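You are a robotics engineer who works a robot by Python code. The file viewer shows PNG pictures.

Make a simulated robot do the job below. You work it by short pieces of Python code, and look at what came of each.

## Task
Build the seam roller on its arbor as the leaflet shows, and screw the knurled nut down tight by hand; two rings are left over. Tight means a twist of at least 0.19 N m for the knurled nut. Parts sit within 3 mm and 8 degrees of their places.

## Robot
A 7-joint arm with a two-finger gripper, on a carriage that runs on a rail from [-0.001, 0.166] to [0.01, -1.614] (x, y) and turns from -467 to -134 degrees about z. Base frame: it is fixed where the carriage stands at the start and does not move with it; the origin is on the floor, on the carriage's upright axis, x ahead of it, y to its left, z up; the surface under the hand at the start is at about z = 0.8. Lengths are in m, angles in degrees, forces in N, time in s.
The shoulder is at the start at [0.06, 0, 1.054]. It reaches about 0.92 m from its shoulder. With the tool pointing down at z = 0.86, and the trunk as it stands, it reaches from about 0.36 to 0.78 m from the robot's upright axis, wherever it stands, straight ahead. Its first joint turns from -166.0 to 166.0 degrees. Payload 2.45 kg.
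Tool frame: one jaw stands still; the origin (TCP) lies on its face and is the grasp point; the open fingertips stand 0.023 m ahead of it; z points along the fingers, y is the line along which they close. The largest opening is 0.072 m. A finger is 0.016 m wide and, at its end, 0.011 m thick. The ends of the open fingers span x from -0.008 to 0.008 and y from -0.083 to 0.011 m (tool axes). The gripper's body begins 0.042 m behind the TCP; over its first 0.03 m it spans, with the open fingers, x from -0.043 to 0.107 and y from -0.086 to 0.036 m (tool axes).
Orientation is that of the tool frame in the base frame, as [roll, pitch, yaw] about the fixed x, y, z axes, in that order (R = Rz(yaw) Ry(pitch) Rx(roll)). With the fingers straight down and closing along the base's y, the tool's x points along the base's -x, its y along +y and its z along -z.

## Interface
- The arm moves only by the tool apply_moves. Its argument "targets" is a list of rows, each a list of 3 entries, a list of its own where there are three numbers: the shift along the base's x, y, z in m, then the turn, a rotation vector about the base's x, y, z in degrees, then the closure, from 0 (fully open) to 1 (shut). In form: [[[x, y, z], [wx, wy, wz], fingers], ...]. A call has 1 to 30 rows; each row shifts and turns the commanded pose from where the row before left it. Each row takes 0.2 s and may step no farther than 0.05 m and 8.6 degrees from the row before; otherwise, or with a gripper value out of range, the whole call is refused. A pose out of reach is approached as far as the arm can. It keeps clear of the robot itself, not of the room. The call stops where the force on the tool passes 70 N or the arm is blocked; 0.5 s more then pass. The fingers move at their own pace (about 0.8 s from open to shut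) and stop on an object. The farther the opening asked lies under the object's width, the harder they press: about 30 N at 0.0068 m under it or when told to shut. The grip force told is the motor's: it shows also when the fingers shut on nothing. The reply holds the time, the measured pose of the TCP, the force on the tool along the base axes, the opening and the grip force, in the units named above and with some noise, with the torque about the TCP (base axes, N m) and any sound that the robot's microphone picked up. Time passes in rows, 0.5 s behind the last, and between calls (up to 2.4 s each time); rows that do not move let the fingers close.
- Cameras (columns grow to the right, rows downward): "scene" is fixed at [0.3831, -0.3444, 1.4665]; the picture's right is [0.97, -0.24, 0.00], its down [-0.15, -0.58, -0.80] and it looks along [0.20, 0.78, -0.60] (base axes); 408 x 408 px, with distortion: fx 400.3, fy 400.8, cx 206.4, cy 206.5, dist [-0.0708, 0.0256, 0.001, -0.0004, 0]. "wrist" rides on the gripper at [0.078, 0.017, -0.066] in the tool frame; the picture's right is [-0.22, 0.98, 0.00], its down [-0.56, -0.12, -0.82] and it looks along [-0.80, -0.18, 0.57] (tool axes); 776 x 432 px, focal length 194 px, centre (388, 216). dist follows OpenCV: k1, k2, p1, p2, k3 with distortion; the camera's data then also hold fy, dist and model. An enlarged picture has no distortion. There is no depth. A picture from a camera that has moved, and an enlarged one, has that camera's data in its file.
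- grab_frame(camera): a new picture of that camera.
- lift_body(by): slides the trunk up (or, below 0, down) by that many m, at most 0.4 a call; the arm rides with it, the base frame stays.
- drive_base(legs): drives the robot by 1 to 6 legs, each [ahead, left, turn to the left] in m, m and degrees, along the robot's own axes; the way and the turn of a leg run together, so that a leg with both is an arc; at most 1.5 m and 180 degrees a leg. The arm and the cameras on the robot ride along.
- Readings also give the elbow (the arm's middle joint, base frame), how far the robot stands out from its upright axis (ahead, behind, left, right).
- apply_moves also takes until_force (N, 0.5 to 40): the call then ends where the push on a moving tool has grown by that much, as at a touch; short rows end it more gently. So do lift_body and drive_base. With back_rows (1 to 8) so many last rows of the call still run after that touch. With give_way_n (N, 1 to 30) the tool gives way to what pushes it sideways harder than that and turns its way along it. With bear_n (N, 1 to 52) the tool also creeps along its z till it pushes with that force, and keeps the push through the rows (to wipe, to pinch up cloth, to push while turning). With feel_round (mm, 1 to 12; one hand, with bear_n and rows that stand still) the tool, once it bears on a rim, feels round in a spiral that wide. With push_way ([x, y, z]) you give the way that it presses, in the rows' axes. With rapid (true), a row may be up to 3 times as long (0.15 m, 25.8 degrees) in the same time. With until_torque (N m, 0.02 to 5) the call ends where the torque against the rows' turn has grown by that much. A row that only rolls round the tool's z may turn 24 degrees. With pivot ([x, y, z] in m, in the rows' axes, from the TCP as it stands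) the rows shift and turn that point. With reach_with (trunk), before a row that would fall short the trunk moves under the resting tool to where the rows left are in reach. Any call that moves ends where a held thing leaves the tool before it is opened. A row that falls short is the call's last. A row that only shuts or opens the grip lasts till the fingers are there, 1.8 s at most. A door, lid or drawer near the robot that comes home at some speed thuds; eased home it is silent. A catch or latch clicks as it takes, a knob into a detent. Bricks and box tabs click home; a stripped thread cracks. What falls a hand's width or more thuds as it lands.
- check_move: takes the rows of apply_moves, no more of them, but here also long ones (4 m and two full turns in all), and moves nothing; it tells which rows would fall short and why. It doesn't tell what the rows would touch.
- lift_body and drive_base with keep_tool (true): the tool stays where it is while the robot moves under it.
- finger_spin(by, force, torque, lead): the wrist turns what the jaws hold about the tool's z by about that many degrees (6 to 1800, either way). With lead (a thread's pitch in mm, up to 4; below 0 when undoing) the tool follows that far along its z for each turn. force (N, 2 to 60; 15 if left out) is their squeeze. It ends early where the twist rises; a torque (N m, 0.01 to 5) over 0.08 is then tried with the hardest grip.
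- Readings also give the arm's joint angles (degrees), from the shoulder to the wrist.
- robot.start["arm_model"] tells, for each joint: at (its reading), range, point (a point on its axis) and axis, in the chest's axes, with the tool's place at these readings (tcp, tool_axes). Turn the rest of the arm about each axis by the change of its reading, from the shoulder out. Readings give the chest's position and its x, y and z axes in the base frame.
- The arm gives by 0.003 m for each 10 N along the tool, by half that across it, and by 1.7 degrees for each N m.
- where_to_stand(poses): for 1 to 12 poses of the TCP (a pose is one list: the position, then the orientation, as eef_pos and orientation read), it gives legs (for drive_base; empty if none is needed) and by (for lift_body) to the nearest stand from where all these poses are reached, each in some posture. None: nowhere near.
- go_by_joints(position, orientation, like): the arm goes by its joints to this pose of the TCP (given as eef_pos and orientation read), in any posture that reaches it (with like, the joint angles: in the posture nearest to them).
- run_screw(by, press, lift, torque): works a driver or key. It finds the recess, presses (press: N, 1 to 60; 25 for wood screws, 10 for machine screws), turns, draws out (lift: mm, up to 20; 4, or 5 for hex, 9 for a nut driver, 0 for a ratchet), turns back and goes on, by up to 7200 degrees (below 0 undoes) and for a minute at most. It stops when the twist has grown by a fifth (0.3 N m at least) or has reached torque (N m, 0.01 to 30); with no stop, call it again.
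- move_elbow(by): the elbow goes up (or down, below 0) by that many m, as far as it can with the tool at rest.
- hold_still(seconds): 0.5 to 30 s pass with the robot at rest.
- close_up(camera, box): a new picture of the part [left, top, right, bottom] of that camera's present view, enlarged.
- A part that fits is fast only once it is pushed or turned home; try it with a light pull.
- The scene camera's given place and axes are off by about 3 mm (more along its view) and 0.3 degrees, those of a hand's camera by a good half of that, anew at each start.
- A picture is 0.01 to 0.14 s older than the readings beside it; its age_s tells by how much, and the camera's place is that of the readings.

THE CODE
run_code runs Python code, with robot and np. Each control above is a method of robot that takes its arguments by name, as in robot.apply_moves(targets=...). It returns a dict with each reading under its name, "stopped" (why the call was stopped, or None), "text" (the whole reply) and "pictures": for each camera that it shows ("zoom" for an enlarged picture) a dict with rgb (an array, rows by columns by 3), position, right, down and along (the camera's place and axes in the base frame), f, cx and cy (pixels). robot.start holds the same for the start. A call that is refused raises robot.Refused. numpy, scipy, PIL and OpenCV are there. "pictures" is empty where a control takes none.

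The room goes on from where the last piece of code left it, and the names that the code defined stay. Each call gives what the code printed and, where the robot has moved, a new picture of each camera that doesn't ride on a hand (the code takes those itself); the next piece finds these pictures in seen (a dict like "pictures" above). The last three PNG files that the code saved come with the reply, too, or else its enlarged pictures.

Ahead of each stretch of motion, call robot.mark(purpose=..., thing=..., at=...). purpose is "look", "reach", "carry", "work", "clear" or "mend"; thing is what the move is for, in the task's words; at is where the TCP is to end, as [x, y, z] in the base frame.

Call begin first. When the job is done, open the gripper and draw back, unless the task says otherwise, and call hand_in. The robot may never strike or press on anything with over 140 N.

Request:
begin()

```text
The code runs in /workdir/runs/start0.
time_s: 0.0
eef_pos: [0.4813, 0.2332, 1.2038]
orientation: [180.0, -0.1, 179.9]
force: [0.1, -0.4, -0.7]
moment: [0.02, -0.05, -0.01]
opening: 0.0718
finger_force: 0.0
joint angles: [-40.4, 18.1, -15.2, 86.9, -21.8, 90.2, -2.0]
elbow: [0.1855, 0.0988, 1.4309]
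trunk travel left (down, up): [-0.537, 0.053]
robot x, y, heading: [-0.0018, 0.0016, -0.1]
stands out: [0.526, 0.228, 0.377, 1.825]
chest position: [0.0006, 0.0006, 1.054]
chest axes: [[1.0, 0.0, 0.0], [0.0, 1.0, 0.0], [0.0, 0.0, 1.0]]
at 0 s; pictures: scene
```

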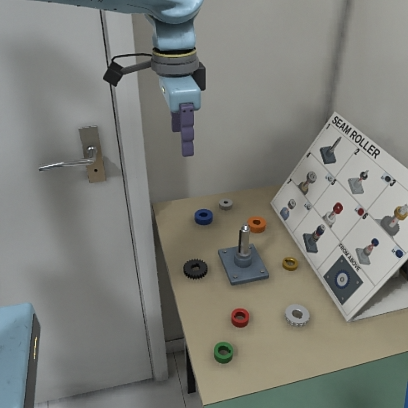

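```python
from PIL import Image
import json
print(robot.start.keys())
print(robot.start['text'])
print(robot.start['arm_model'])
def save(p,name,scale=1):
    im=Image.fromarray(p['rgb'])
    if scale!=1: im=im.resize((int(im.width*scale),int(im.height*scale)),Image.LANCZOS)
    im.save(name)
r=robot.close_up(camera='scene',box=[265,105,408,325]); z=r['pictures']['zoom']; print(r['text'],z['rgb'].shape); save(z,'leaf.png')
r=robot.close_up(camera='scene',box=[160,185,340,375]); z=r['pictures']['zoom']; save(z,'parts.png')
r=robot.grab_frame(camera='wrist'); save(r['pictures']['wrist'],'wrist.png')
```

```text
dict_keys(['stopped', 'text', 'time_s', 'eef_pos', 'orientation', 'force', 'moment', 'opening', 'finger_force', 'joint angles', 'elbow', 'trunk travel left (down, up)', 'robot x, y, heading', 'stands out', 'chest position', 'chest axes', 'pictures', 'arm_model'])
time_s: 0.0
eef_pos: [0.4813, 0.2332, 1.2038]
orientation: [180.0, -0.1, 179.9]
force: [0.1, -0.4, -0.7]
moment: [0.02, -0.05, -0.01]
opening: 0.0718
finger_force: 0.0
joint angles: [-40.4, 18.1, -15.2, 86.9, -21.8, 90.2, -2.0]
elbow: [0.1855, 0.0988, 1.4309]
trunk travel left (down, up): [-0.537, 0.053]
robot x, y, heading: [-0.0018, 0.0016, -0.1]
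stands out: [0.526, 0.228, 0.377, 1.825]
chest position: [0.0006, 0.0006, 1.054]
chest axes: [[1.0, 0.0, 0.0], [0.0, 1.0, 0.0], [0.0, 0.0, 1.0]]
{'at': [-40.35, 18.05, -15.24, 86.93, -21.83, 90.19, -2.02], 'range': [[-164.0, 164.0], [-84.0, 118.0], [-147.0, 147.0], [2.0, 147.0], [-164.0, 164.0], [-164.0, 164.0], [-172.0, 172.0]], 'point': [[0.06, 0.0, -0.1684], [0.06, 0.0, 0.0], [0.0888, 0.0244, 0.1158], [0.1891, 0.0965, 0.3745], [0.2877, 0.1453, 0.3857], [0.4818, 0.2343, 0.3312], [0.4818, 0.2343, 0.2612]], 'axis': [[0.0, 0.0, -1.0], [-0.6475, 0.7621, 0.0], [0.2362, 0.2007, 0.9508], [-0.4342, 0.8971, -0.0815], [0.8807, 0.4038, -0.2476], [0.0305, 0.8654, -0.5002], [0.0001, -0.0001, -1.0]], 'slides': [False, False, False, False, False, False, False], 'tcp': [0.4818, 0.2343, 0.1496], 'tool_axes': [[-1.0, -0.0001, -0.0001], [-0.0001, 1.0, -0.0001], [0.0001, -0.0001, -1.0]]}
1.82 times; it has an f, cx and cy of its own (408, 408, 3)
at 0 s; pictures: leaf.png, parts.png, wrist.png
```

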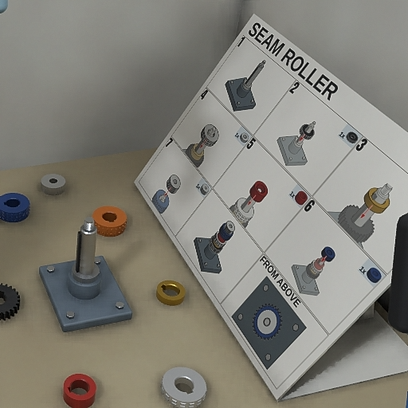

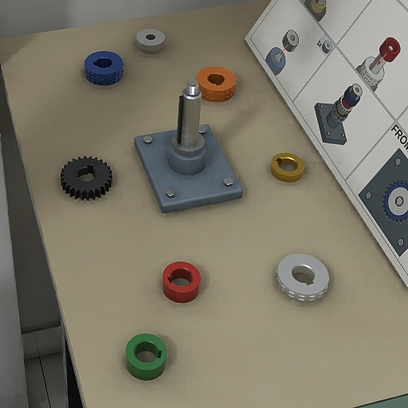

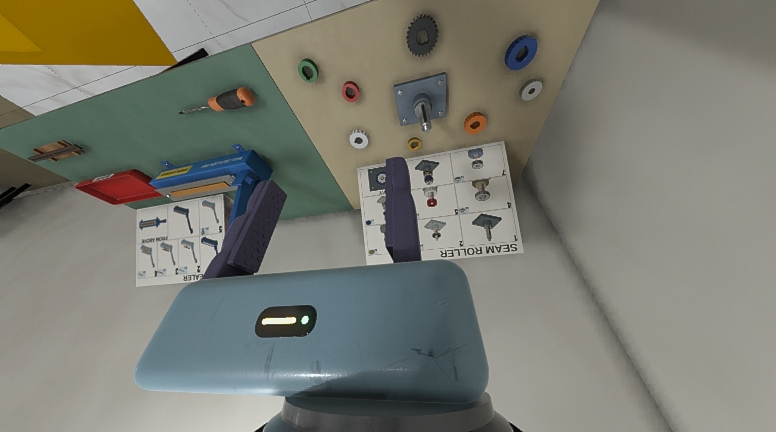

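```python
def cu(cam,box,name=None,scale=1):
    r=robot.close_up(camera=cam,box=list(box)); z=r['pictures']['zoom']
    if name: save(z,name,scale)
    return z
def tile(ims,cols,name,scale=1):
    ims=[Image.fromarray(i['rgb']) if isinstance(i,dict) else i for i in ims]
    w,h=ims[0].size
    rows=(len(ims)+cols-1)//cols
    T=Image.new('RGB',(w*cols,h*rows))
    for k,i in enumerate(ims): T.paste(i,((k%cols)*w,(k//cols)*h))
    if scale!=1: T=T.resize((int(T.width*scale),int(T.height*scale)),Image.LANCZOS)
    T.save(name)
def bx(cx,cy,h): return [cx-h,cy-h,cx+h,cy+h]
tile([cu('scene',bx(*c,30)) for c in [(331,150),(364,180),(378,215),(314,184)]],2,'a.png',1.3)
tile([cu('scene',bx(*c,30)) for c in [(340,212),(376,250),(302,222),(343,277)]],2,'b.png',1.3)
z=cu('wrist',[350,130,535,275],'c.png',1.5)
```

```text
at 0 s; pictures: a.png, b.png, c.png
```

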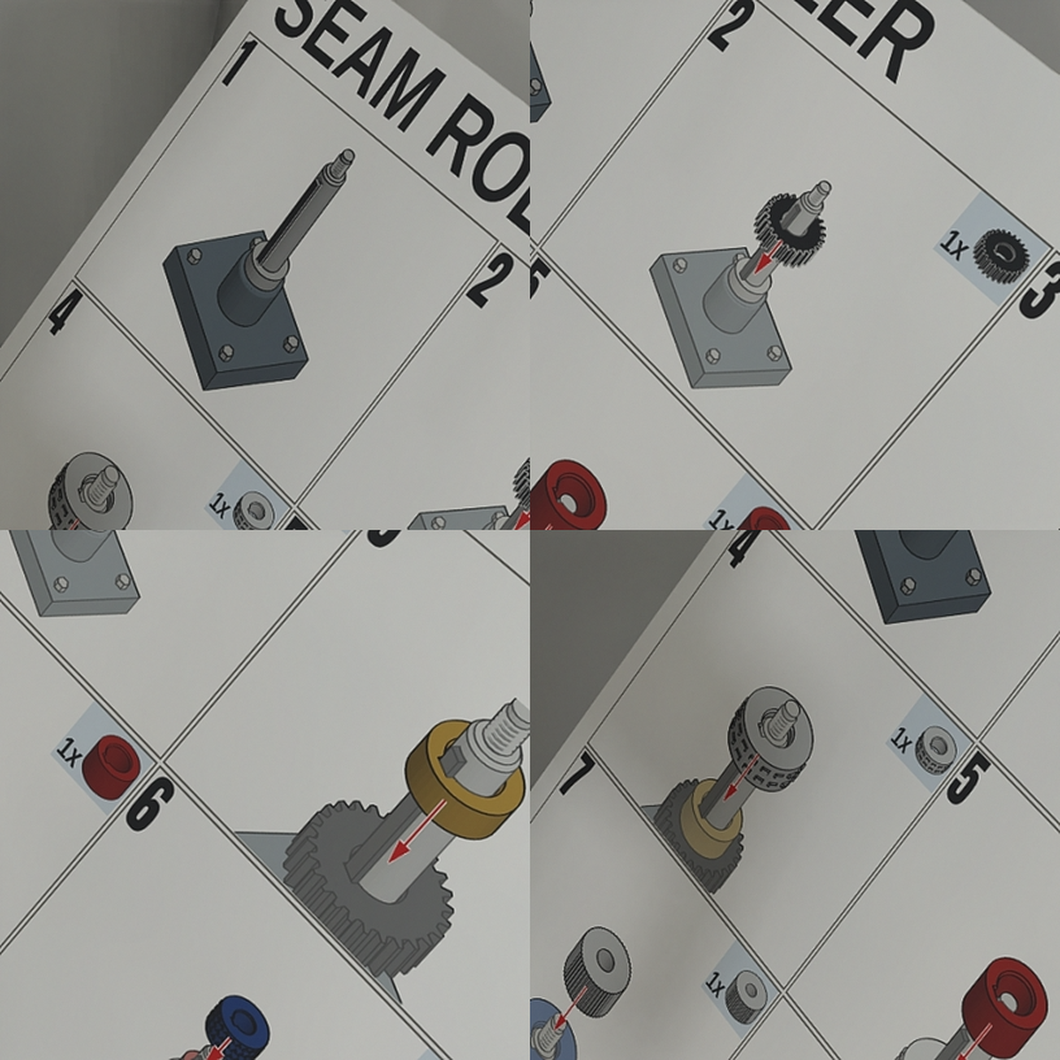

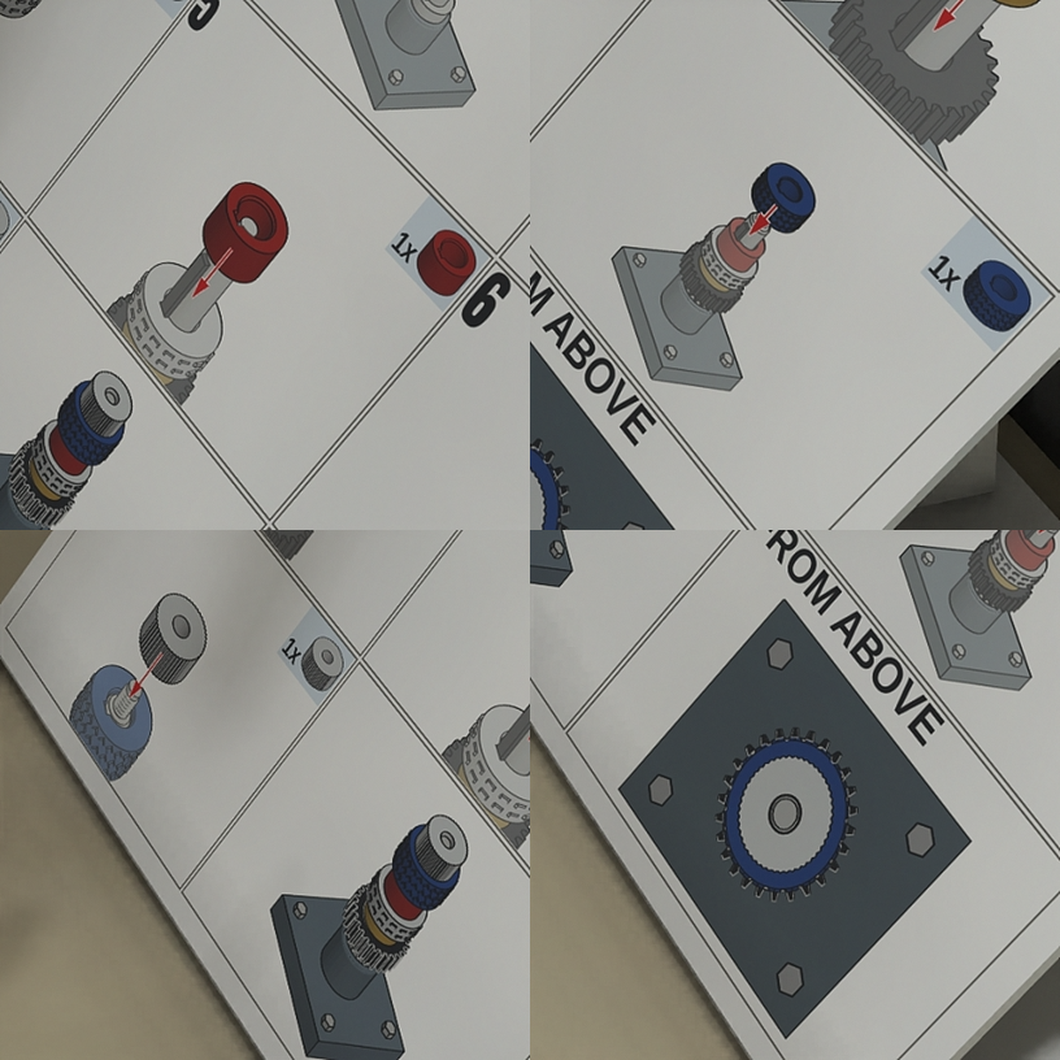

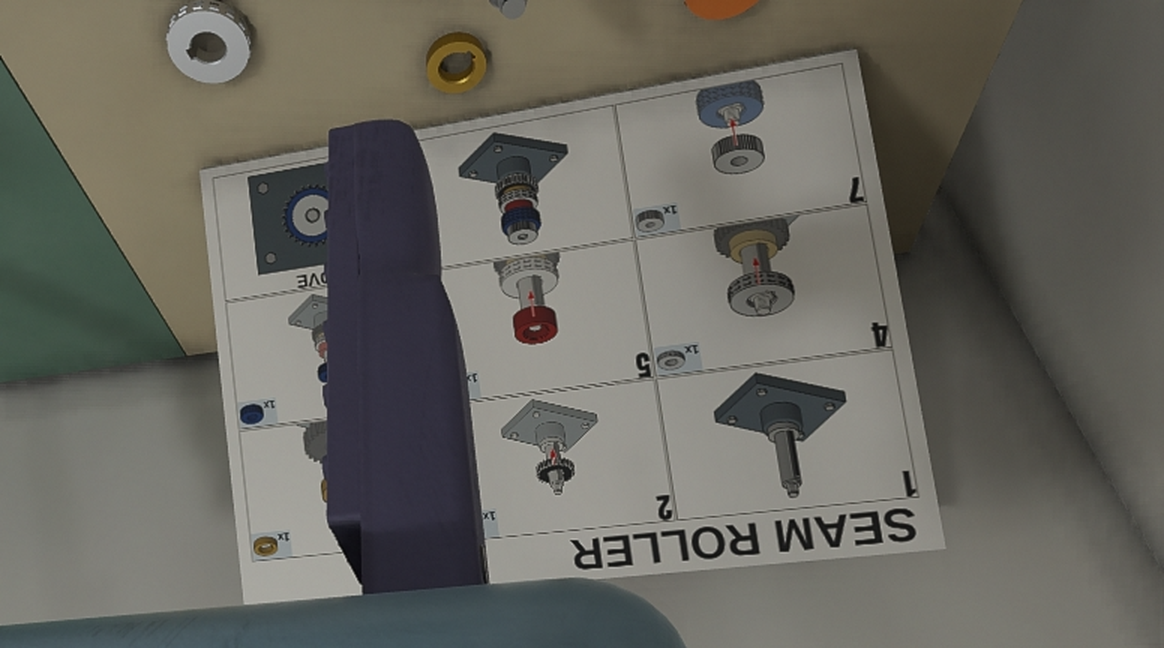

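```python
sc_px=dict(black=(195.5,269),yellow=(290,263.5),white=(297,315),red=(240,317),blue=(203.5,216),nut=(225.5,204),orange=(257,224),green=(223.5,352))
wr_px=dict(black=(422,35),yellow=(414.5,144),white=(358,139),red=(351,91),blue=(521,52),nut=(531,90),orange=(476,123),green=(308,70))
S0={k:cu('scene',bx(*c,18)) for k,c in sc_px.items()}
W0={k:cu('wrist',bx(*c,25)) for k,c in wr_px.items()}
names=['black','yellow','white','red','blue','nut']
tile([S0[k] for k in names],3,'a.png')
tile([Image.fromarray(W0[k]['rgb'][:,172:604]) for k in names],3,'b.png')
S0['arbor']=cu('scene',bx(244,254,34)); W0['arbor']=cu('wrist',bx(422,103,34))
T=Image.new('RGB',(408+432,432)); T.paste(Image.fromarray(S0['arbor']['rgb']),(0,0)); T.paste(Image.fromarray(W0['arbor']['rgb'][:,172:604]),(408,0)); T.resize((1680,864),Image.LANCZOS).save('c.png')
for z in (S0['black'],W0['black']): print({k:v for k,v in z.items() if k!='rgb'},z['rgb'].shape)
print({k:v for k,v in robot.start['pictures']['scene'].items() if k!='rgb'})
```

```text
{'position': array([ 0.3831, -0.3444,  1.4665]), 'right': array([ 0.9697, -0.2444,  0.    ]), 'down': array([-0.1462, -0.58  , -0.8014]), 'along': array([ 0.1958,  0.7771, -0.5981]), 'f': 4517.2, 'cx': 326.9, 'cy': -501.8, 'age_s': 0.068} (408, 408, 3)
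{'position': array([0.4041, 0.2503, 1.2706]), 'right': array([ 0.2188,  0.9758, -0.    ]), 'down': array([ 0.559 , -0.1253,  0.8196]), 'along': array([ 0.7998, -0.1793, -0.5729]), 'f': 1672.0, 'cx': 94.2, 'cy': 1779.8, 'age_s': 0.02} (432, 776, 3)
{'position': array([ 0.3831, -0.3444,  1.4665]), 'right': array([ 0.9697, -0.2444,  0.    ]), 'down': array([-0.1462, -0.58  , -0.8014]), 'along': array([ 0.1958,  0.7771, -0.5981]), 'f': 400.3, 'cx': 206.4, 'cy': 206.5, 'fy': 400.8, 'dist': array([-0.0708,  0.0256,  0.001 , -0.0004,  0.    ]), 'model': 'radial', 'age_s': 0.068}
at 0 s; pictures: a.png, b.png, c.png
```

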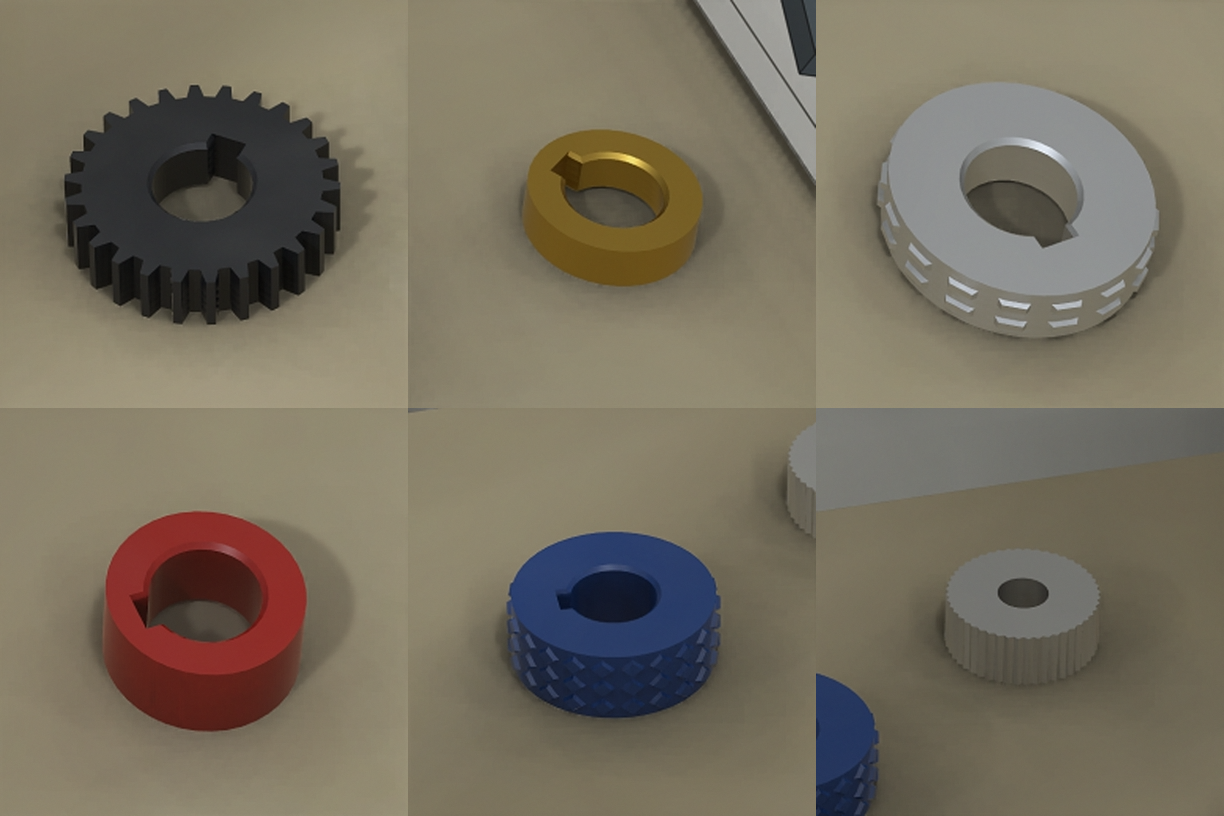

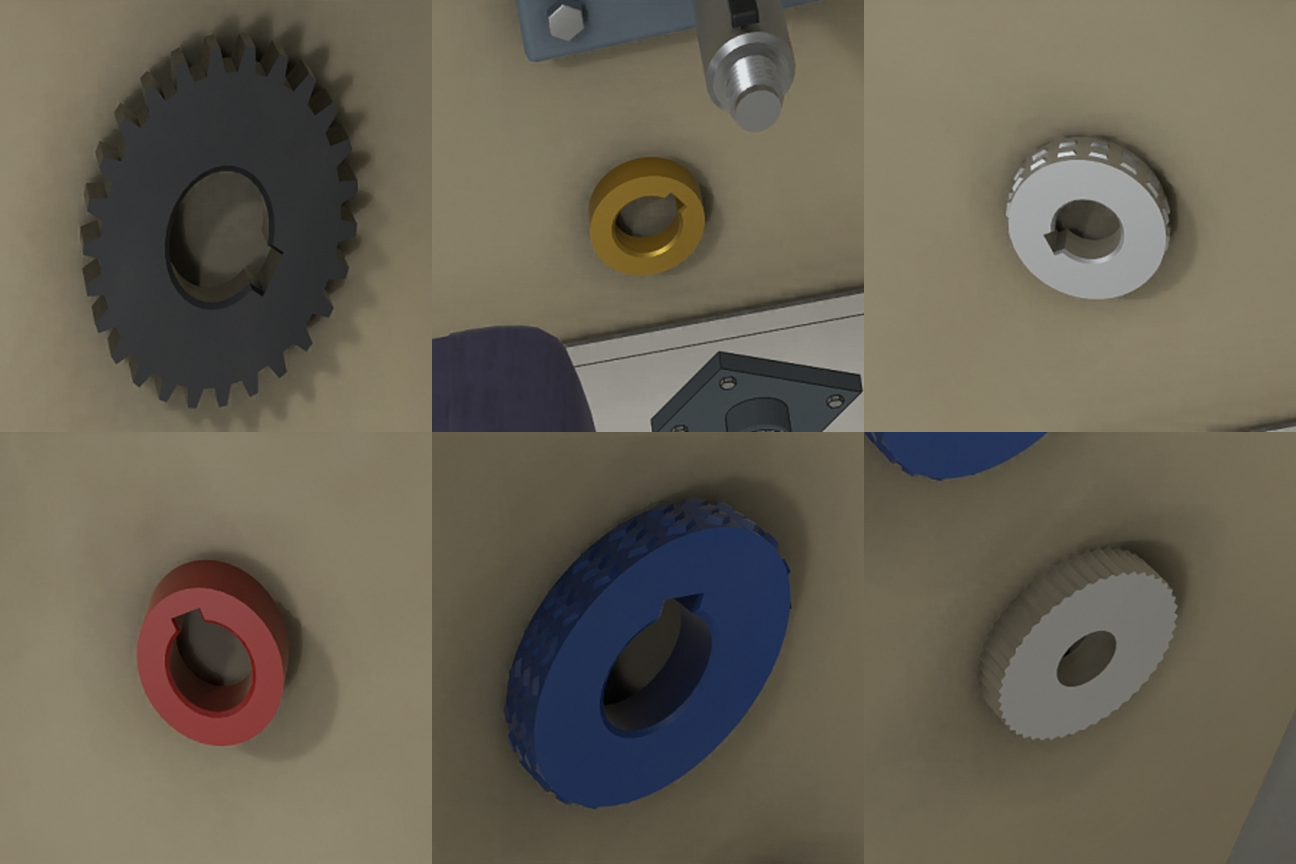

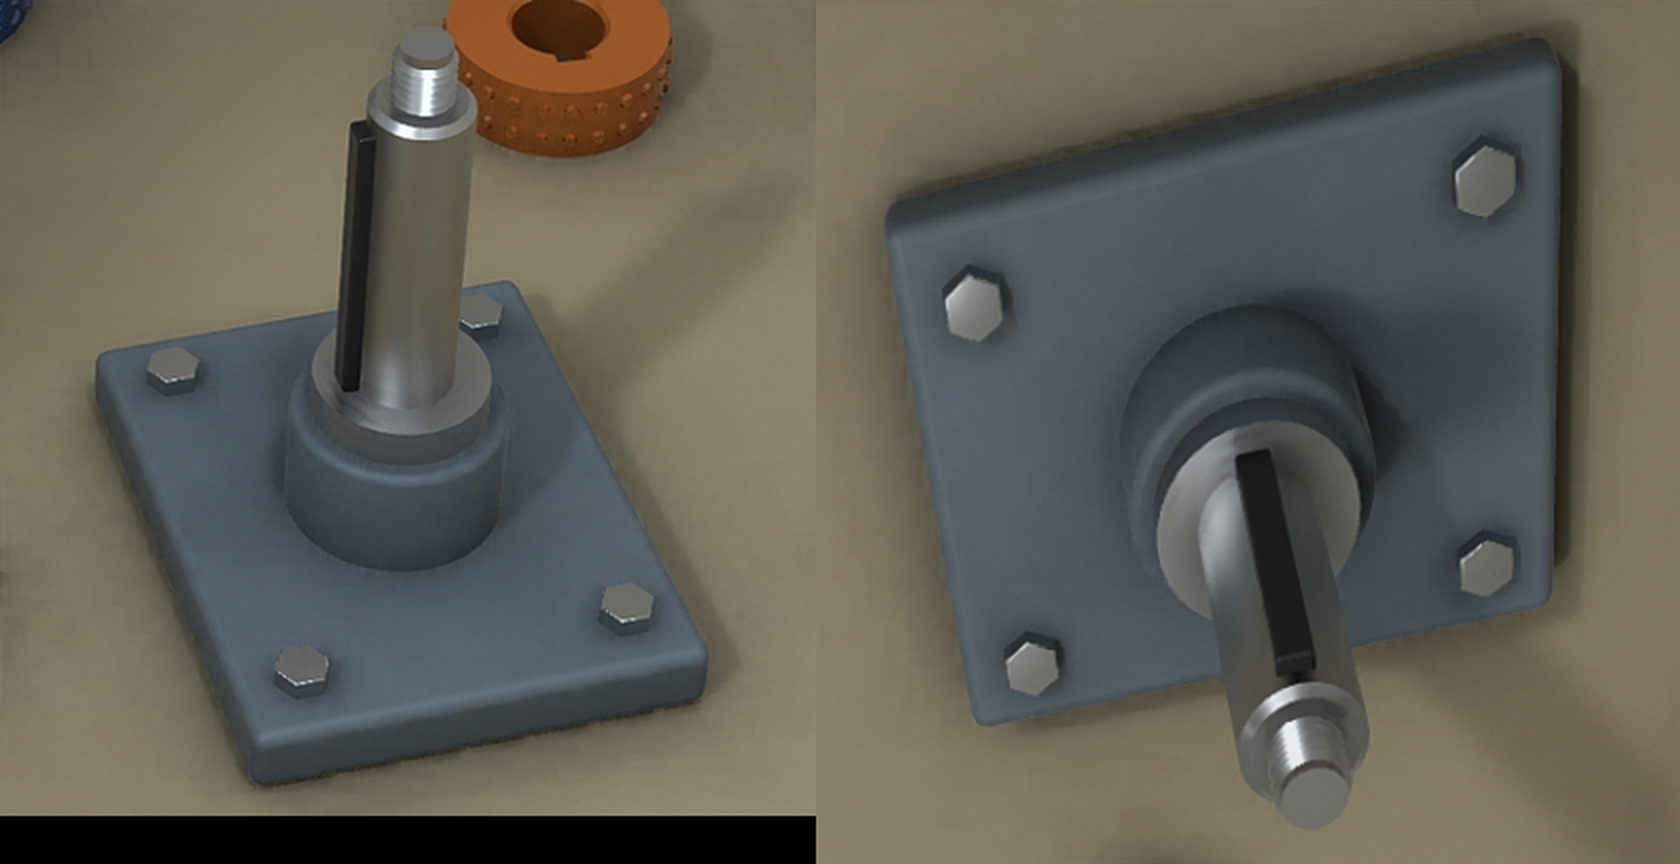

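```python
import cv2
from scipy.spatial.transform import Rotation as Rot
from scipy.optimize import least_squares
def camR(p):
    M=np.array([p['right'],p['down'],p['along']],float)
    U,_,Vt=np.linalg.svd(M); return U@Vt
def ray(p,u,v):
    d=camR(p).T@np.array([(u-p['cx'])/p['f'],(v-p['cy'])/p['f'],1.]); return np.array(p['position'],float),d/np.linalg.norm(d)
def proj(p,X):
    X=np.asarray(X,float); c=(X-p['position'])@camR(p).T
    return np.stack([p['cx']+p['f']*c[...,0]/c[...,2],p['cy']+p['f']*c[...,1]/c[...,2]],-1)
def onz(p,u,v,z):
    o,d=ray(p,u,v); return o+d*(z-o[2])/d[2]
def tri(obs):
    A=np.zeros((3,3));b=np.zeros(3);rs=[]
    for p,u,v in obs:
        o,d=ray(p,u,v);P=np.eye(3)-np.outer(d,d);A+=P;b+=P@o;rs.append((o,P))
    X=np.linalg.solve(A,b); return X,[round(float(np.linalg.norm(P@(X-o))*1000),2) for o,P in rs]
np.set_printoptions(precision=4,suppress=True,linewidth=160)
pts=dict(black=((202,183),(219+172,237)),yellow=((615-408,190),(646-432+172,226)),white=((1022-816,188),(1087-864+172,229)),red=((206,593-408),(211+172,666-432)),blue=((614-408,594-408),(662-432+172,667-432)),nut=((1023-816,593-408),(1087-864+172,658-432)))
for k,(a,b) in pts.items(): print(k,*tri([(S0[k],*a),(W0[k],*b)]))
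ap=dict(top=((426,46),(1314,798)),b1=((173,364),(1485,181)),b2=((301,663),(973,310)),b3=((627,602),(1032,668)),b4=((478,311),(1486,568)),keytop=((361,131),(1294,664)))
for k,(a,b) in ap.items(): print(k,*tri([(S0['arbor'],a[0]/2,a[1]/2),(W0['arbor'],b[0]/2-408+172,b[1]/2)]))
```

```text
black [0.516  0.2881 0.8123] [0.59, 0.59]
yellow [0.733  0.2498 0.8116] [0.25, 0.25]
white [0.6858 0.1082 0.8137] [0.71, 0.71]
red [0.5716 0.1304 0.8175] [0.81, 0.81]
blue [0.5802 0.4692 0.8152] [0.64, 0.64]
nut [0.6541 0.5108 0.8126] [0.12, 0.12]
top [0.6264 0.2772 0.9263] [0.23, 0.23]
b1 [0.594  0.319  0.8183] [0.33, 0.33]
b2 [0.5941 0.2348 0.8197] [0.24, 0.24]
b3 [0.6579 0.2353 0.819 ] [0.26, 0.26]
b4 [0.6578 0.3191 0.8182] [0.16, 0.16]
keytop [0.615  0.2769 0.909 ] [0.16, 0.16]
at 0 s; pictures: none, as the robot has not moved
```

```python
from PIL import ImageDraw
P0={k:tri([(S0[k],*a),(W0[k],*b)])[0] for k,(a,b) in pts.items()}
def ortho(p,c,half=0.03,n=420,grid=True,gain=1.0):
    # picture: +x to the right, +y up
    s=np.linspace(-half,half,n)
    X,Y=np.meshgrid(c[0]+s,c[1]-s)
    uv=proj(p,np.stack([X,Y,np.full_like(X,c[2])],-1)).astype(np.float32)
    im=cv2.remap(p['rgb'],uv[...,0],uv[...,1],cv2.INTER_CUBIC)
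    im=Image.fromarray(np.clip(im*gain,0,255).astype(np.uint8))
    if grid:
        d=ImageDraw.Draw(im)
        for t in np.arange(-0.05,0.0501,0.005):
            q=(t+half)/(2*half)*(n-1)
            d.line([(q,n/2-4),(q,n/2+4)],fill=(0,255,0)); d.line([(n/2-4,q),(n/2+4,q)],fill=(0,255,0))
    return im
G=dict(black=2.5,yellow=1.3,white=1,red=1.4,blue=2,nut=1.5)
tile([ortho(S0[k],P0[k],gain=G[k]) for k in names],3,'a.png')
tile([ortho(W0[k],P0[k],gain=G[k]) for k in names],3,'b.png')
```

```text
at 0 s; pictures: a.png, b.png
```

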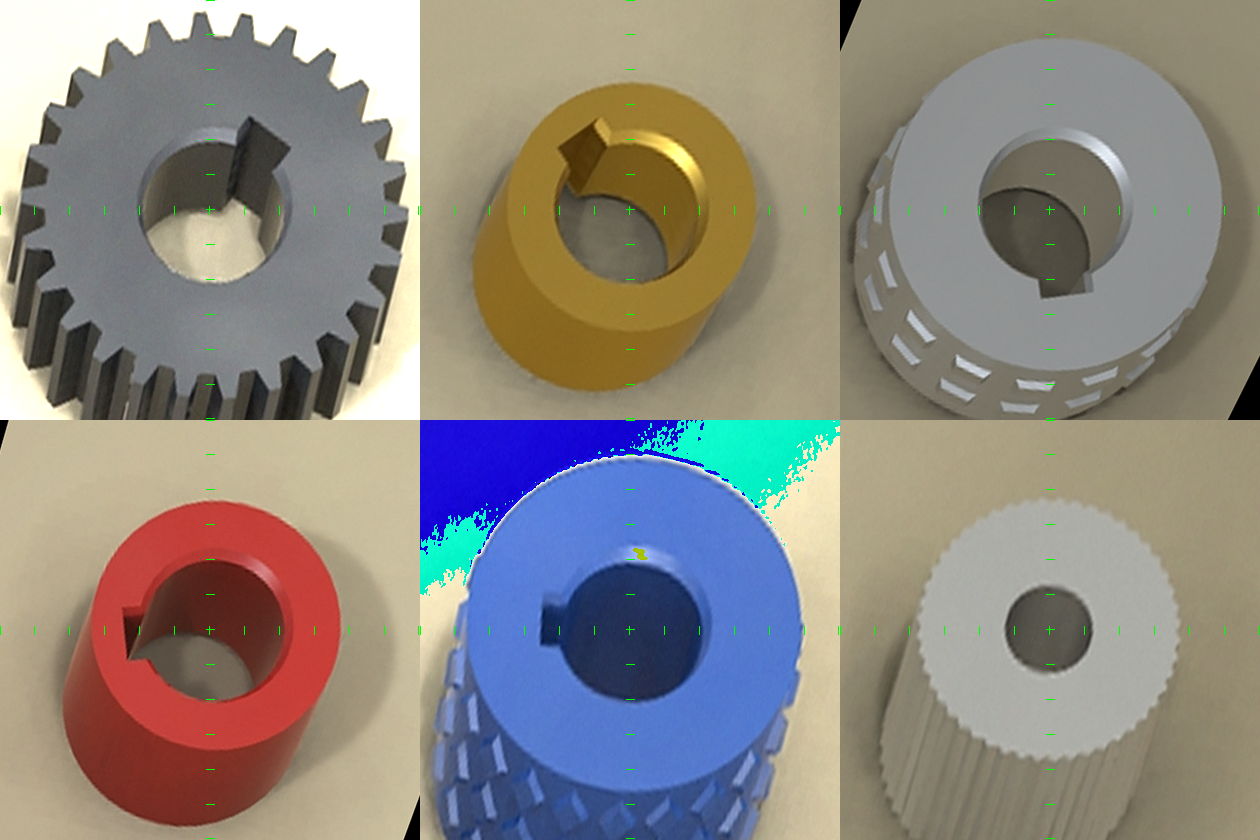

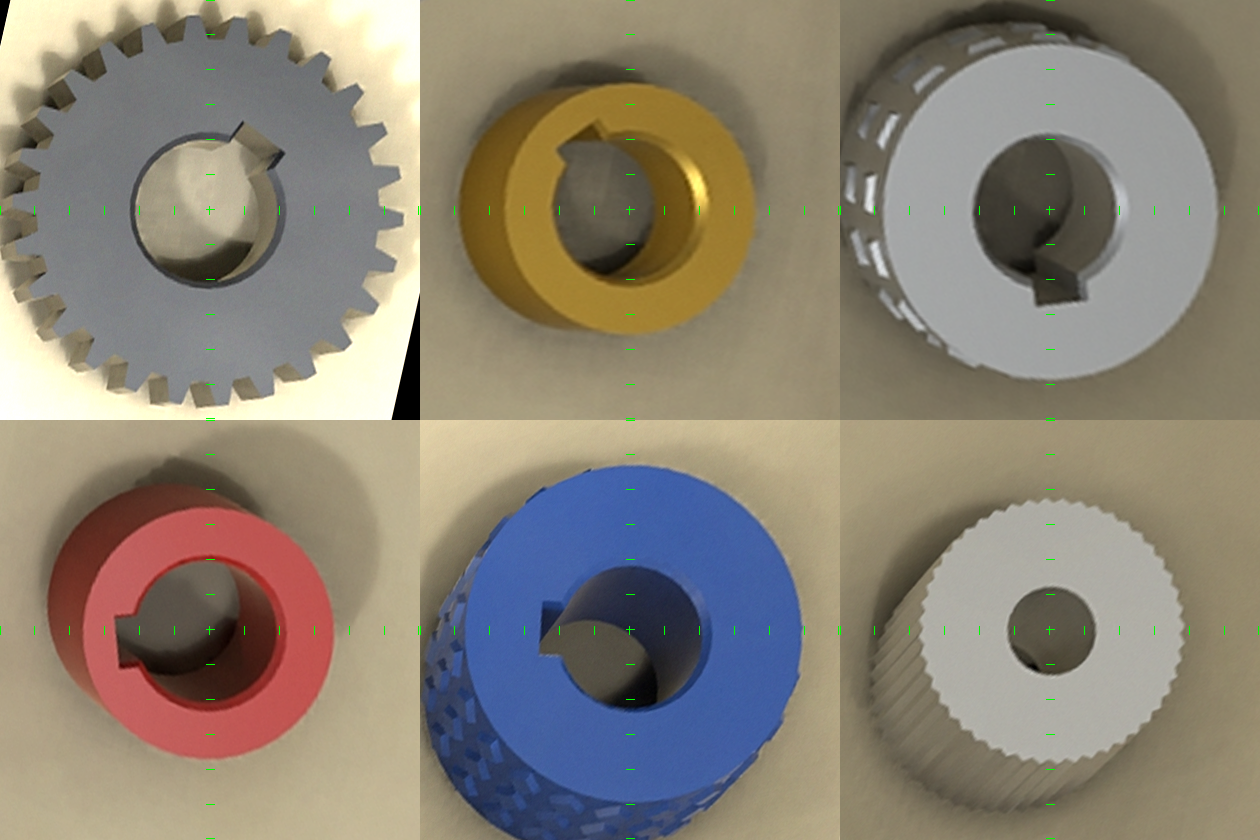

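```python
from scipy.ndimage import map_coordinates, gaussian_filter
def circ(c,r,a0=0,a1=360,n=120,R=None):
    a=np.radians(np.linspace(a0,a1,n)); P=np.stack([r*np.cos(a),r*np.sin(a),0*a],-1)
    if R is not None: P=P@R.T
    return np.asarray(c)+P
def overlay(p,curves,scale=2,gain=1.0,pts=None,crop=None):
    im=Image.fromarray(np.clip(p['rgb'].astype(float)*gain,0,255).astype(np.uint8)); im=im.resize((int(im.width*scale),int(im.height*scale)),Image.LANCZOS)
    d=ImageDraw.Draw(im)
    for C in curves:
        uv=(proj(p,C)+0.5)*scale-0.5
        if len(C)>20:
            for u,v in uv: d.point((u,v),fill=(0,255,0)); d.point((u+1,v),fill=(0,255,0))
        else: d.line([tuple(q) for q in uv],fill=(255,0,255))
    if pts is not None:
        for u,v in (np.asarray(pts)+0.5)*scale-0.5: d.ellipse([u-1,v-1,u+1,v+1],fill=(255,0,0))
    if crop: im=im.crop([int(c*scale) for c in crop])
    return im
# heights along arbor axis from the scene picture
A=np.array([0.6262,0.2771])
def z_at(p,xy,v,off=(0,0)):
    zs=np.linspace(0.78,0.95,1701); uv=proj(p,np.stack([np.full_like(zs,xy[0]+off[0]),np.full_like(zs,xy[1]+off[1]),zs],-1)); return zs[np.argmin(abs(uv[:,1]-v))]
for nm,v in dict(top=46,shaft_top=101,shaft_cham=107,collar=377).items(): print(nm,z_at(S0['arbor'],A,v/2))
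cur=[circ([*A,0.9263],0.005),circ([*A,0.9125],0.009),circ([*A,0.9115],0.010),circ([*A,0.847],0.017),circ([*A,0.847],0.010)]
key=lambda z:np.array([[A[0]-0.0095,A[1]-0.003,z],[A[0]-0.0125,A[1]-0.003,z],[A[0]-0.0125,A[1]+0.003,z],[A[0]-0.0095,A[1]+0.003,z]])
cur+=[key(0.909),key(0.847)]
T=Image.new('RGB',(1680,864)); T.paste(overlay(S0['arbor'],cur),(0,0)); T.paste(overlay(W0['arbor'],cur,crop=[172,0,604,432]),(816,0)); T.save('a.png')
RAD=dict(black=0.028,yellow=0.018,white=0.024,red=0.018,blue=0.024,nut=0.019)
ims=[]
for k in names:
    c=onz(S0[k],*pts[k][0],P0[k][2])
    ims.append(overlay(S0[k],[circ(c,RAD[k]),circ([c[0],c[1],0.80],RAD[k])],scale=1.2))
tile(ims,3,'b.png')
```

```text
top 0.9263
shaft_top 0.9135
shaft_cham 0.9120999999999999
collar 0.8457
at 0 s; pictures: a.png, b.png
```

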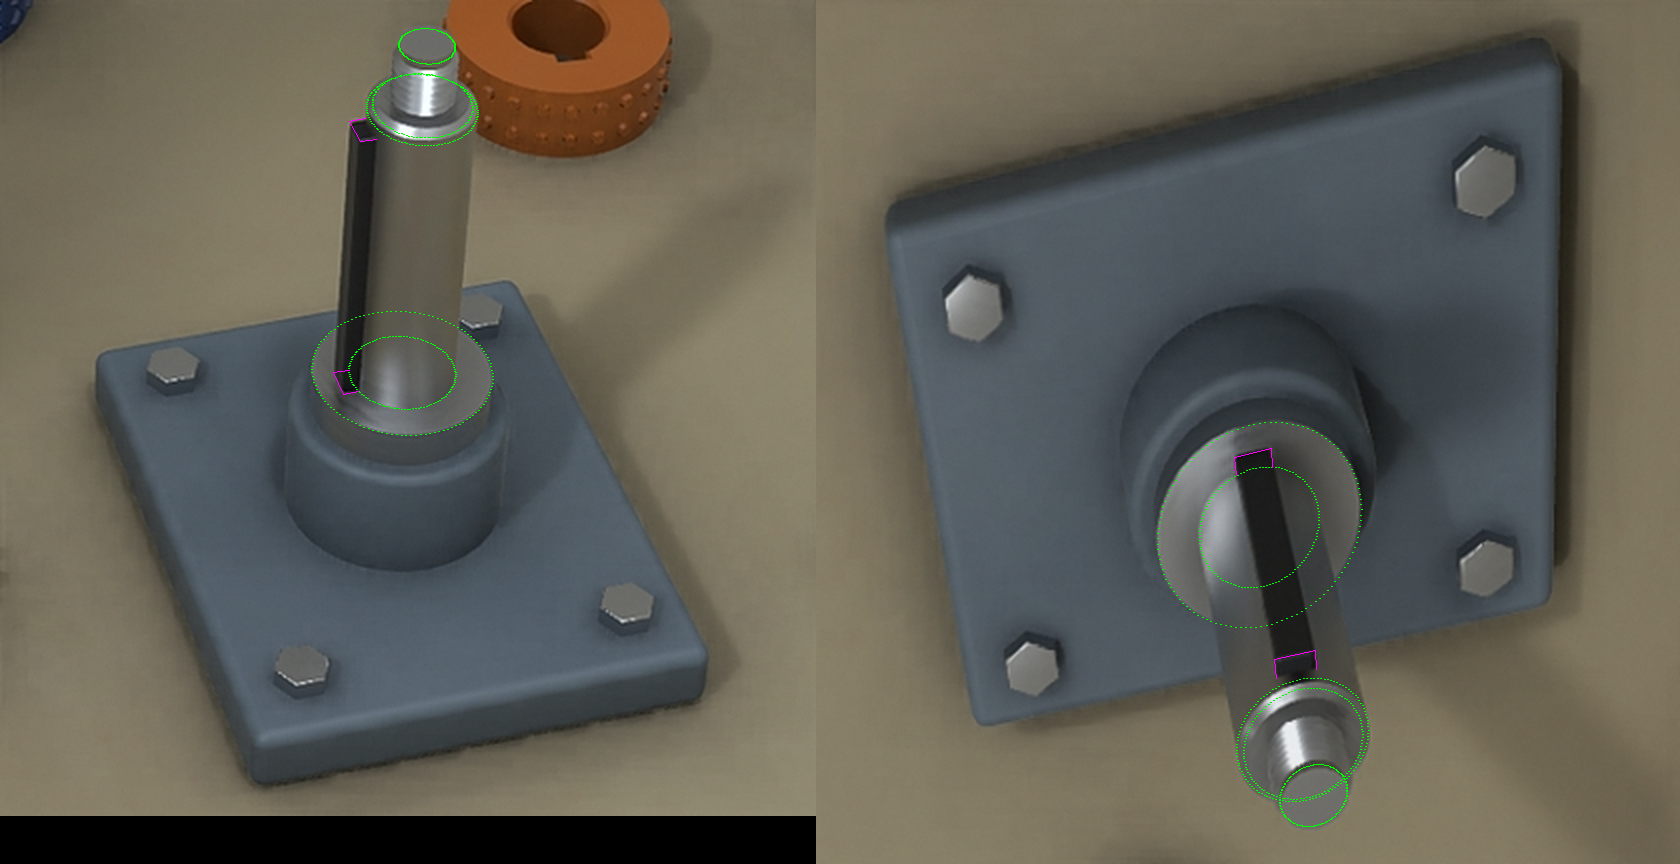

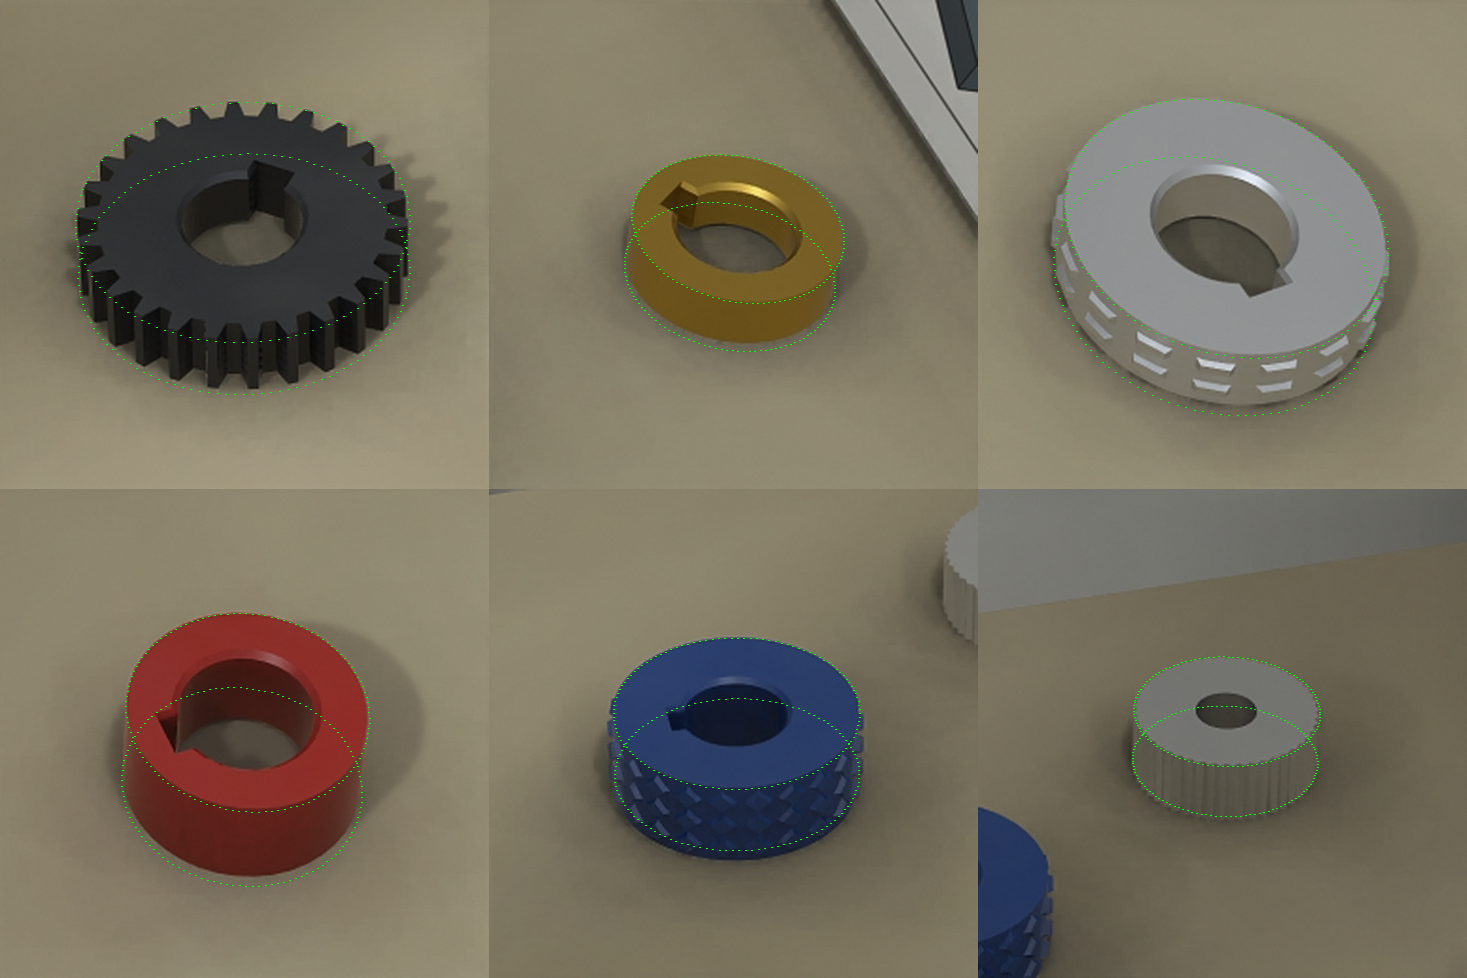

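```python
zg=cu('scene',bx(180,115,48),'a.png',2)
zf=cu('wrist',[180,130,460,290],'b.png',1.6)
def pose_R(o): return Rot.from_euler('xyz',o,degrees=True).as_matrix()
sc=robot.start['pictures']['scene']
def und(u,v):
    K=np.array([[sc['f'],0,sc['cx']],[0,sc['fy'],sc['cy']],[0,0,1]])
    q=cv2.undistortPoints(np.array([[[u,v]]],float),K,sc['dist'])[0,0]; return q[0]*sc['f']+sc['cx'],q[1]*sc['f']+sc['cy']
wr=robot.grab_frame(camera='wrist'); w=wr['pictures']['wrist']; print(wr.keys())
print('leaflet',tri([(sc,*und(271,203)),(w,504,141)]),tri([(sc,*und(347,321)),(w,357,168)]),tri([(sc,*und(335,111)),(w,524,253)]))
R0=np.diag([-1.,1,-1])
def Rpsi(psi): return Rot.from_euler('z',psi,degrees=True).as_matrix()@R0
def eul(R): return Rot.from_matrix(R).as_euler('xyz',degrees=True)
KEY=dict(black=52.8,yellow=125.8,white=277.0,red=185.6,blue=176.6)
cur=np.array(robot.start['eef_pos'])
for k in names:
    psi=KEY.get(k,180)-180
    tcp=P0[k]+Rpsi(psi)[:,1]*RAD[k]; tcp[2]=0.827
    r=robot.check_move(targets=[[list(tcp+[0,0,0.08]-cur),[0,0,psi],0],[[0,0,-0.08],[0,0,0],0]])
    print(k,psi,tcp,r['text'])
```

```text
dict_keys(['stopped', 'text', 'taken', 'pictures'])
leaflet (array([0.7801, 0.4893, 0.8026]), [0.49, 0.49]) (array([0.7775, 0.069 , 0.8088]), [0.75, 0.75]) (array([0.9258, 0.4876, 1.0652]), [0.69, 0.69])
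black -127.2 [0.5383 0.2712 0.827 ] every row is in reach
yellow -54.2 [0.7476 0.2604 0.827 ] would fall short: row 2 (row 2: the arm is stretched; short by 0.01 m and 0.0 degrees; no clear posture reaches the last pose from here; it does with the tool turned by [18.0, -24.0, 0.0] degrees about the base axes; with reach_with the robot looks for a place from which the rows are in reach)
white 97.0 [0.6619 0.1053 0.827 ] every row is in reach
red 5.599999999999994 [0.5699 0.1484 0.827 ] every row is in reach
blue -3.4000000000000057 [0.5816 0.4931 0.827 ] every row is in reach
nut 0 [0.6541 0.5298 0.827 ] would fall short: row 1, 2 (row 1: the arm is stretched; short by 0.097 m and 0.0 degrees; no clear posture reaches the last pose from here; with reach_with the robot looks for a place from which the rows are in reach)
at 0 s; pictures: scene, a.png, b.png
```

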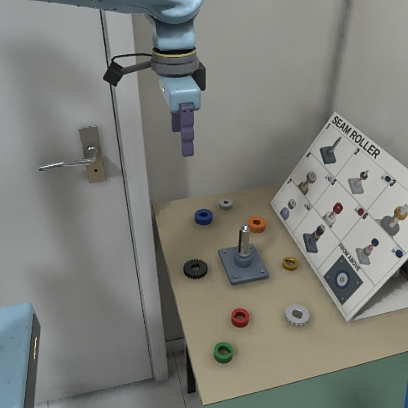

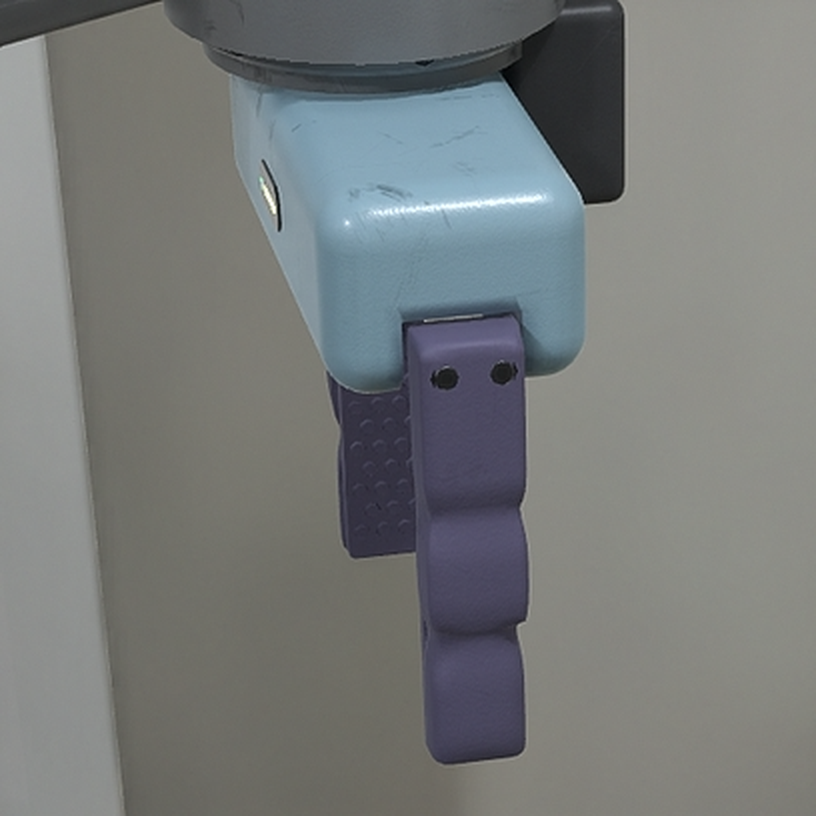

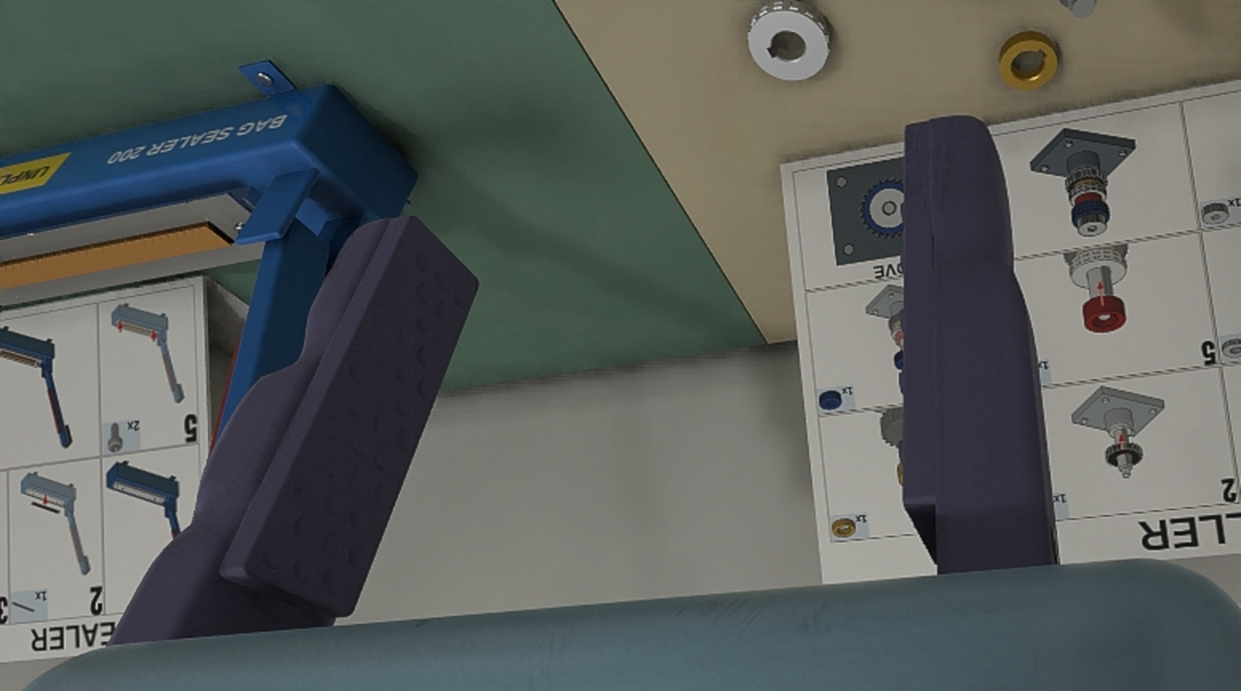

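```python
poses=[]
for k in names:
    psi=KEY.get(k,180)-180
    tcp=P0[k]+Rpsi(psi)[:,1]*RAD[k]
    for z in (0.826,0.95) if k in('yellow','nut') else (0.826,):
        poses.append([float(tcp[0]),float(tcp[1]),z,*map(float,eul(Rpsi(psi)))])
poses.append([0.626,0.30,0.97,180,0,180])
r=robot.where_to_stand(poses=poses); print(r['text'])
print('table corners',onz(sc,*und(153,204),0.80),onz(sc,*und(280,184),0.80),onz(sc,*und(203,405),0.80))
for y in (0.55,0.6,0.65):
    for u,v in [(40,169),(92,158)]:
        o,d=ray(sc,*und(u,v)); print(y,o+d*(y-o[1])/d[1])
```

```text
legs: None
by: None
table corners [0.4587 0.5696 0.8   ] [0.8446 0.5773 0.8   ] [ 0.4591 -0.0197  0.8   ]
0.55 [0.1934 0.55   0.9671]
0.55 [0.3195 0.55   0.979 ]
0.6 [0.1828 0.6    0.9392]
0.6 [0.3159 0.6    0.9518]
0.65 [0.1722 0.65   0.9112]
0.65 [0.3124 0.65   0.9245]
at 0 s; pictures: scene
```

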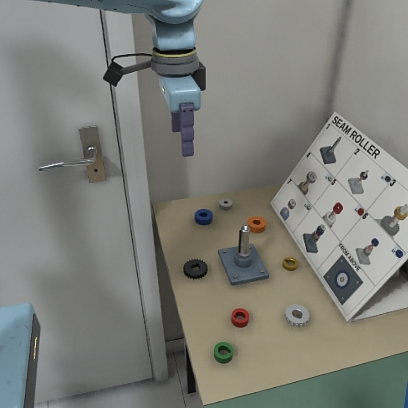

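```python
for p in poses:
    print(np.round(p,3),robot.where_to_stand(poses=[p])['text'].replace('\n',' '))
for psi in (0,-30,-60,30,60,90,150,180):
  for z in (0.826,0.87):
    tcp=P0['nut']+Rpsi(psi)[:,1]*RAD['nut']
    p=[float(tcp[0]),float(tcp[1]),z,*map(float,eul(Rpsi(psi)))]
    print(psi,np.round(p,3),robot.where_to_stand(poses=[p])['text'].replace('\n',' '))
```

```text
[  0.538   0.271   0.826 180.      0.     52.8  ] legs: [] by: 0.0
[  0.748   0.26    0.826 180.      0.    125.8  ] legs: [[-0.001, 0.1632, 0.0]] by: 0.0
[  0.748   0.26    0.95  180.      0.    125.8  ] legs: None by: None
[  0.662   0.105   0.826 180.      0.    -83.   ] legs: [] by: 0.0
[   0.57     0.148    0.826  180.       0.    -174.4  ] legs: [] by: 0.0
[  0.582   0.493   0.826 180.      0.    176.6  ] legs: [[-0.001, 0.1632, 0.0]] by: 0.0
[  0.654   0.53    0.826 180.      0.    180.   ] legs: [[-0.001, 0.1632, 0.0], [0.0, 0.0, 15.0]] by: 0.0
[  0.654   0.53    0.95  180.      0.    180.   ] legs: [[-0.001, 0.1632, 0.0], [0.0, 0.0, 15.0]] by: 0.0
[  0.626   0.3     0.97  180.      0.    180.   ] legs: [[-0.001, 0.1632, 0.0]] by: 0.0
0 [  0.654   0.53    0.826 180.      0.    180.   ] legs: [[-0.001, 0.1632, 0.0], [0.0, 0.0, 15.0]] by: 0.0
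0 [  0.654   0.53    0.87  180.      0.    180.   ] legs: [[-0.001, 0.1632, 0.0], [0.0, 0.0, 15.0]] by: 0.0
-30 [   0.664    0.527    0.826 -180.       0.     150.   ] legs: None by: None
-30 [   0.664    0.527    0.87  -180.       0.     150.   ] legs: None by: None
-60 [  0.671   0.52    0.826 180.      0.    120.   ] legs: None by: None
-60 [  0.671   0.52    0.87  180.      0.    120.   ] legs: None by: None
30 [   0.645    0.527    0.826  180.       0.    -150.   ] legs: [[-0.001, 0.1632, 0.0]] by: 0.0
30 [   0.645    0.527    0.87   180.       0.    -150.   ] legs: [[-0.001, 0.1632, 0.0]] by: 0.0
60 [   0.638    0.52     0.826 -180.       0.    -120.   ] legs: [[-0.001, 0.1632, 0.0]] by: 0.0
60 [   0.638    0.52     0.87  -180.       0.    -120.   ] legs: [[-0.001, 0.1632, 0.0]] by: 0.0
90 [  0.635   0.511   0.826 180.      0.    -90.   ] legs: [[-0.001, 0.1632, 0.0]] by: 0.0
90 [  0.635   0.511   0.87  180.      0.    -90.   ] legs: [[-0.001, 0.1632, 0.0]] by: 0.0
150 [  0.645   0.494   0.826 180.      0.    -30.   ] legs: [[-0.001, 0.1632, 0.0]] by: 0.0
150 [  0.645   0.494   0.87  180.      0.    -30.   ] legs: [[-0.001, 0.1632, 0.0]] by: 0.0
180 [  0.654   0.492   0.826 180.      0.     -0.   ] legs: [[-0.001, 0.1632, 0.0]] by: 0.0
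180 [  0.654   0.492   0.87  180.      0.     -0.   ] legs: [[-0.001, 0.1632, 0.0]] by: 0.0
at 0 s; pictures: scene
```

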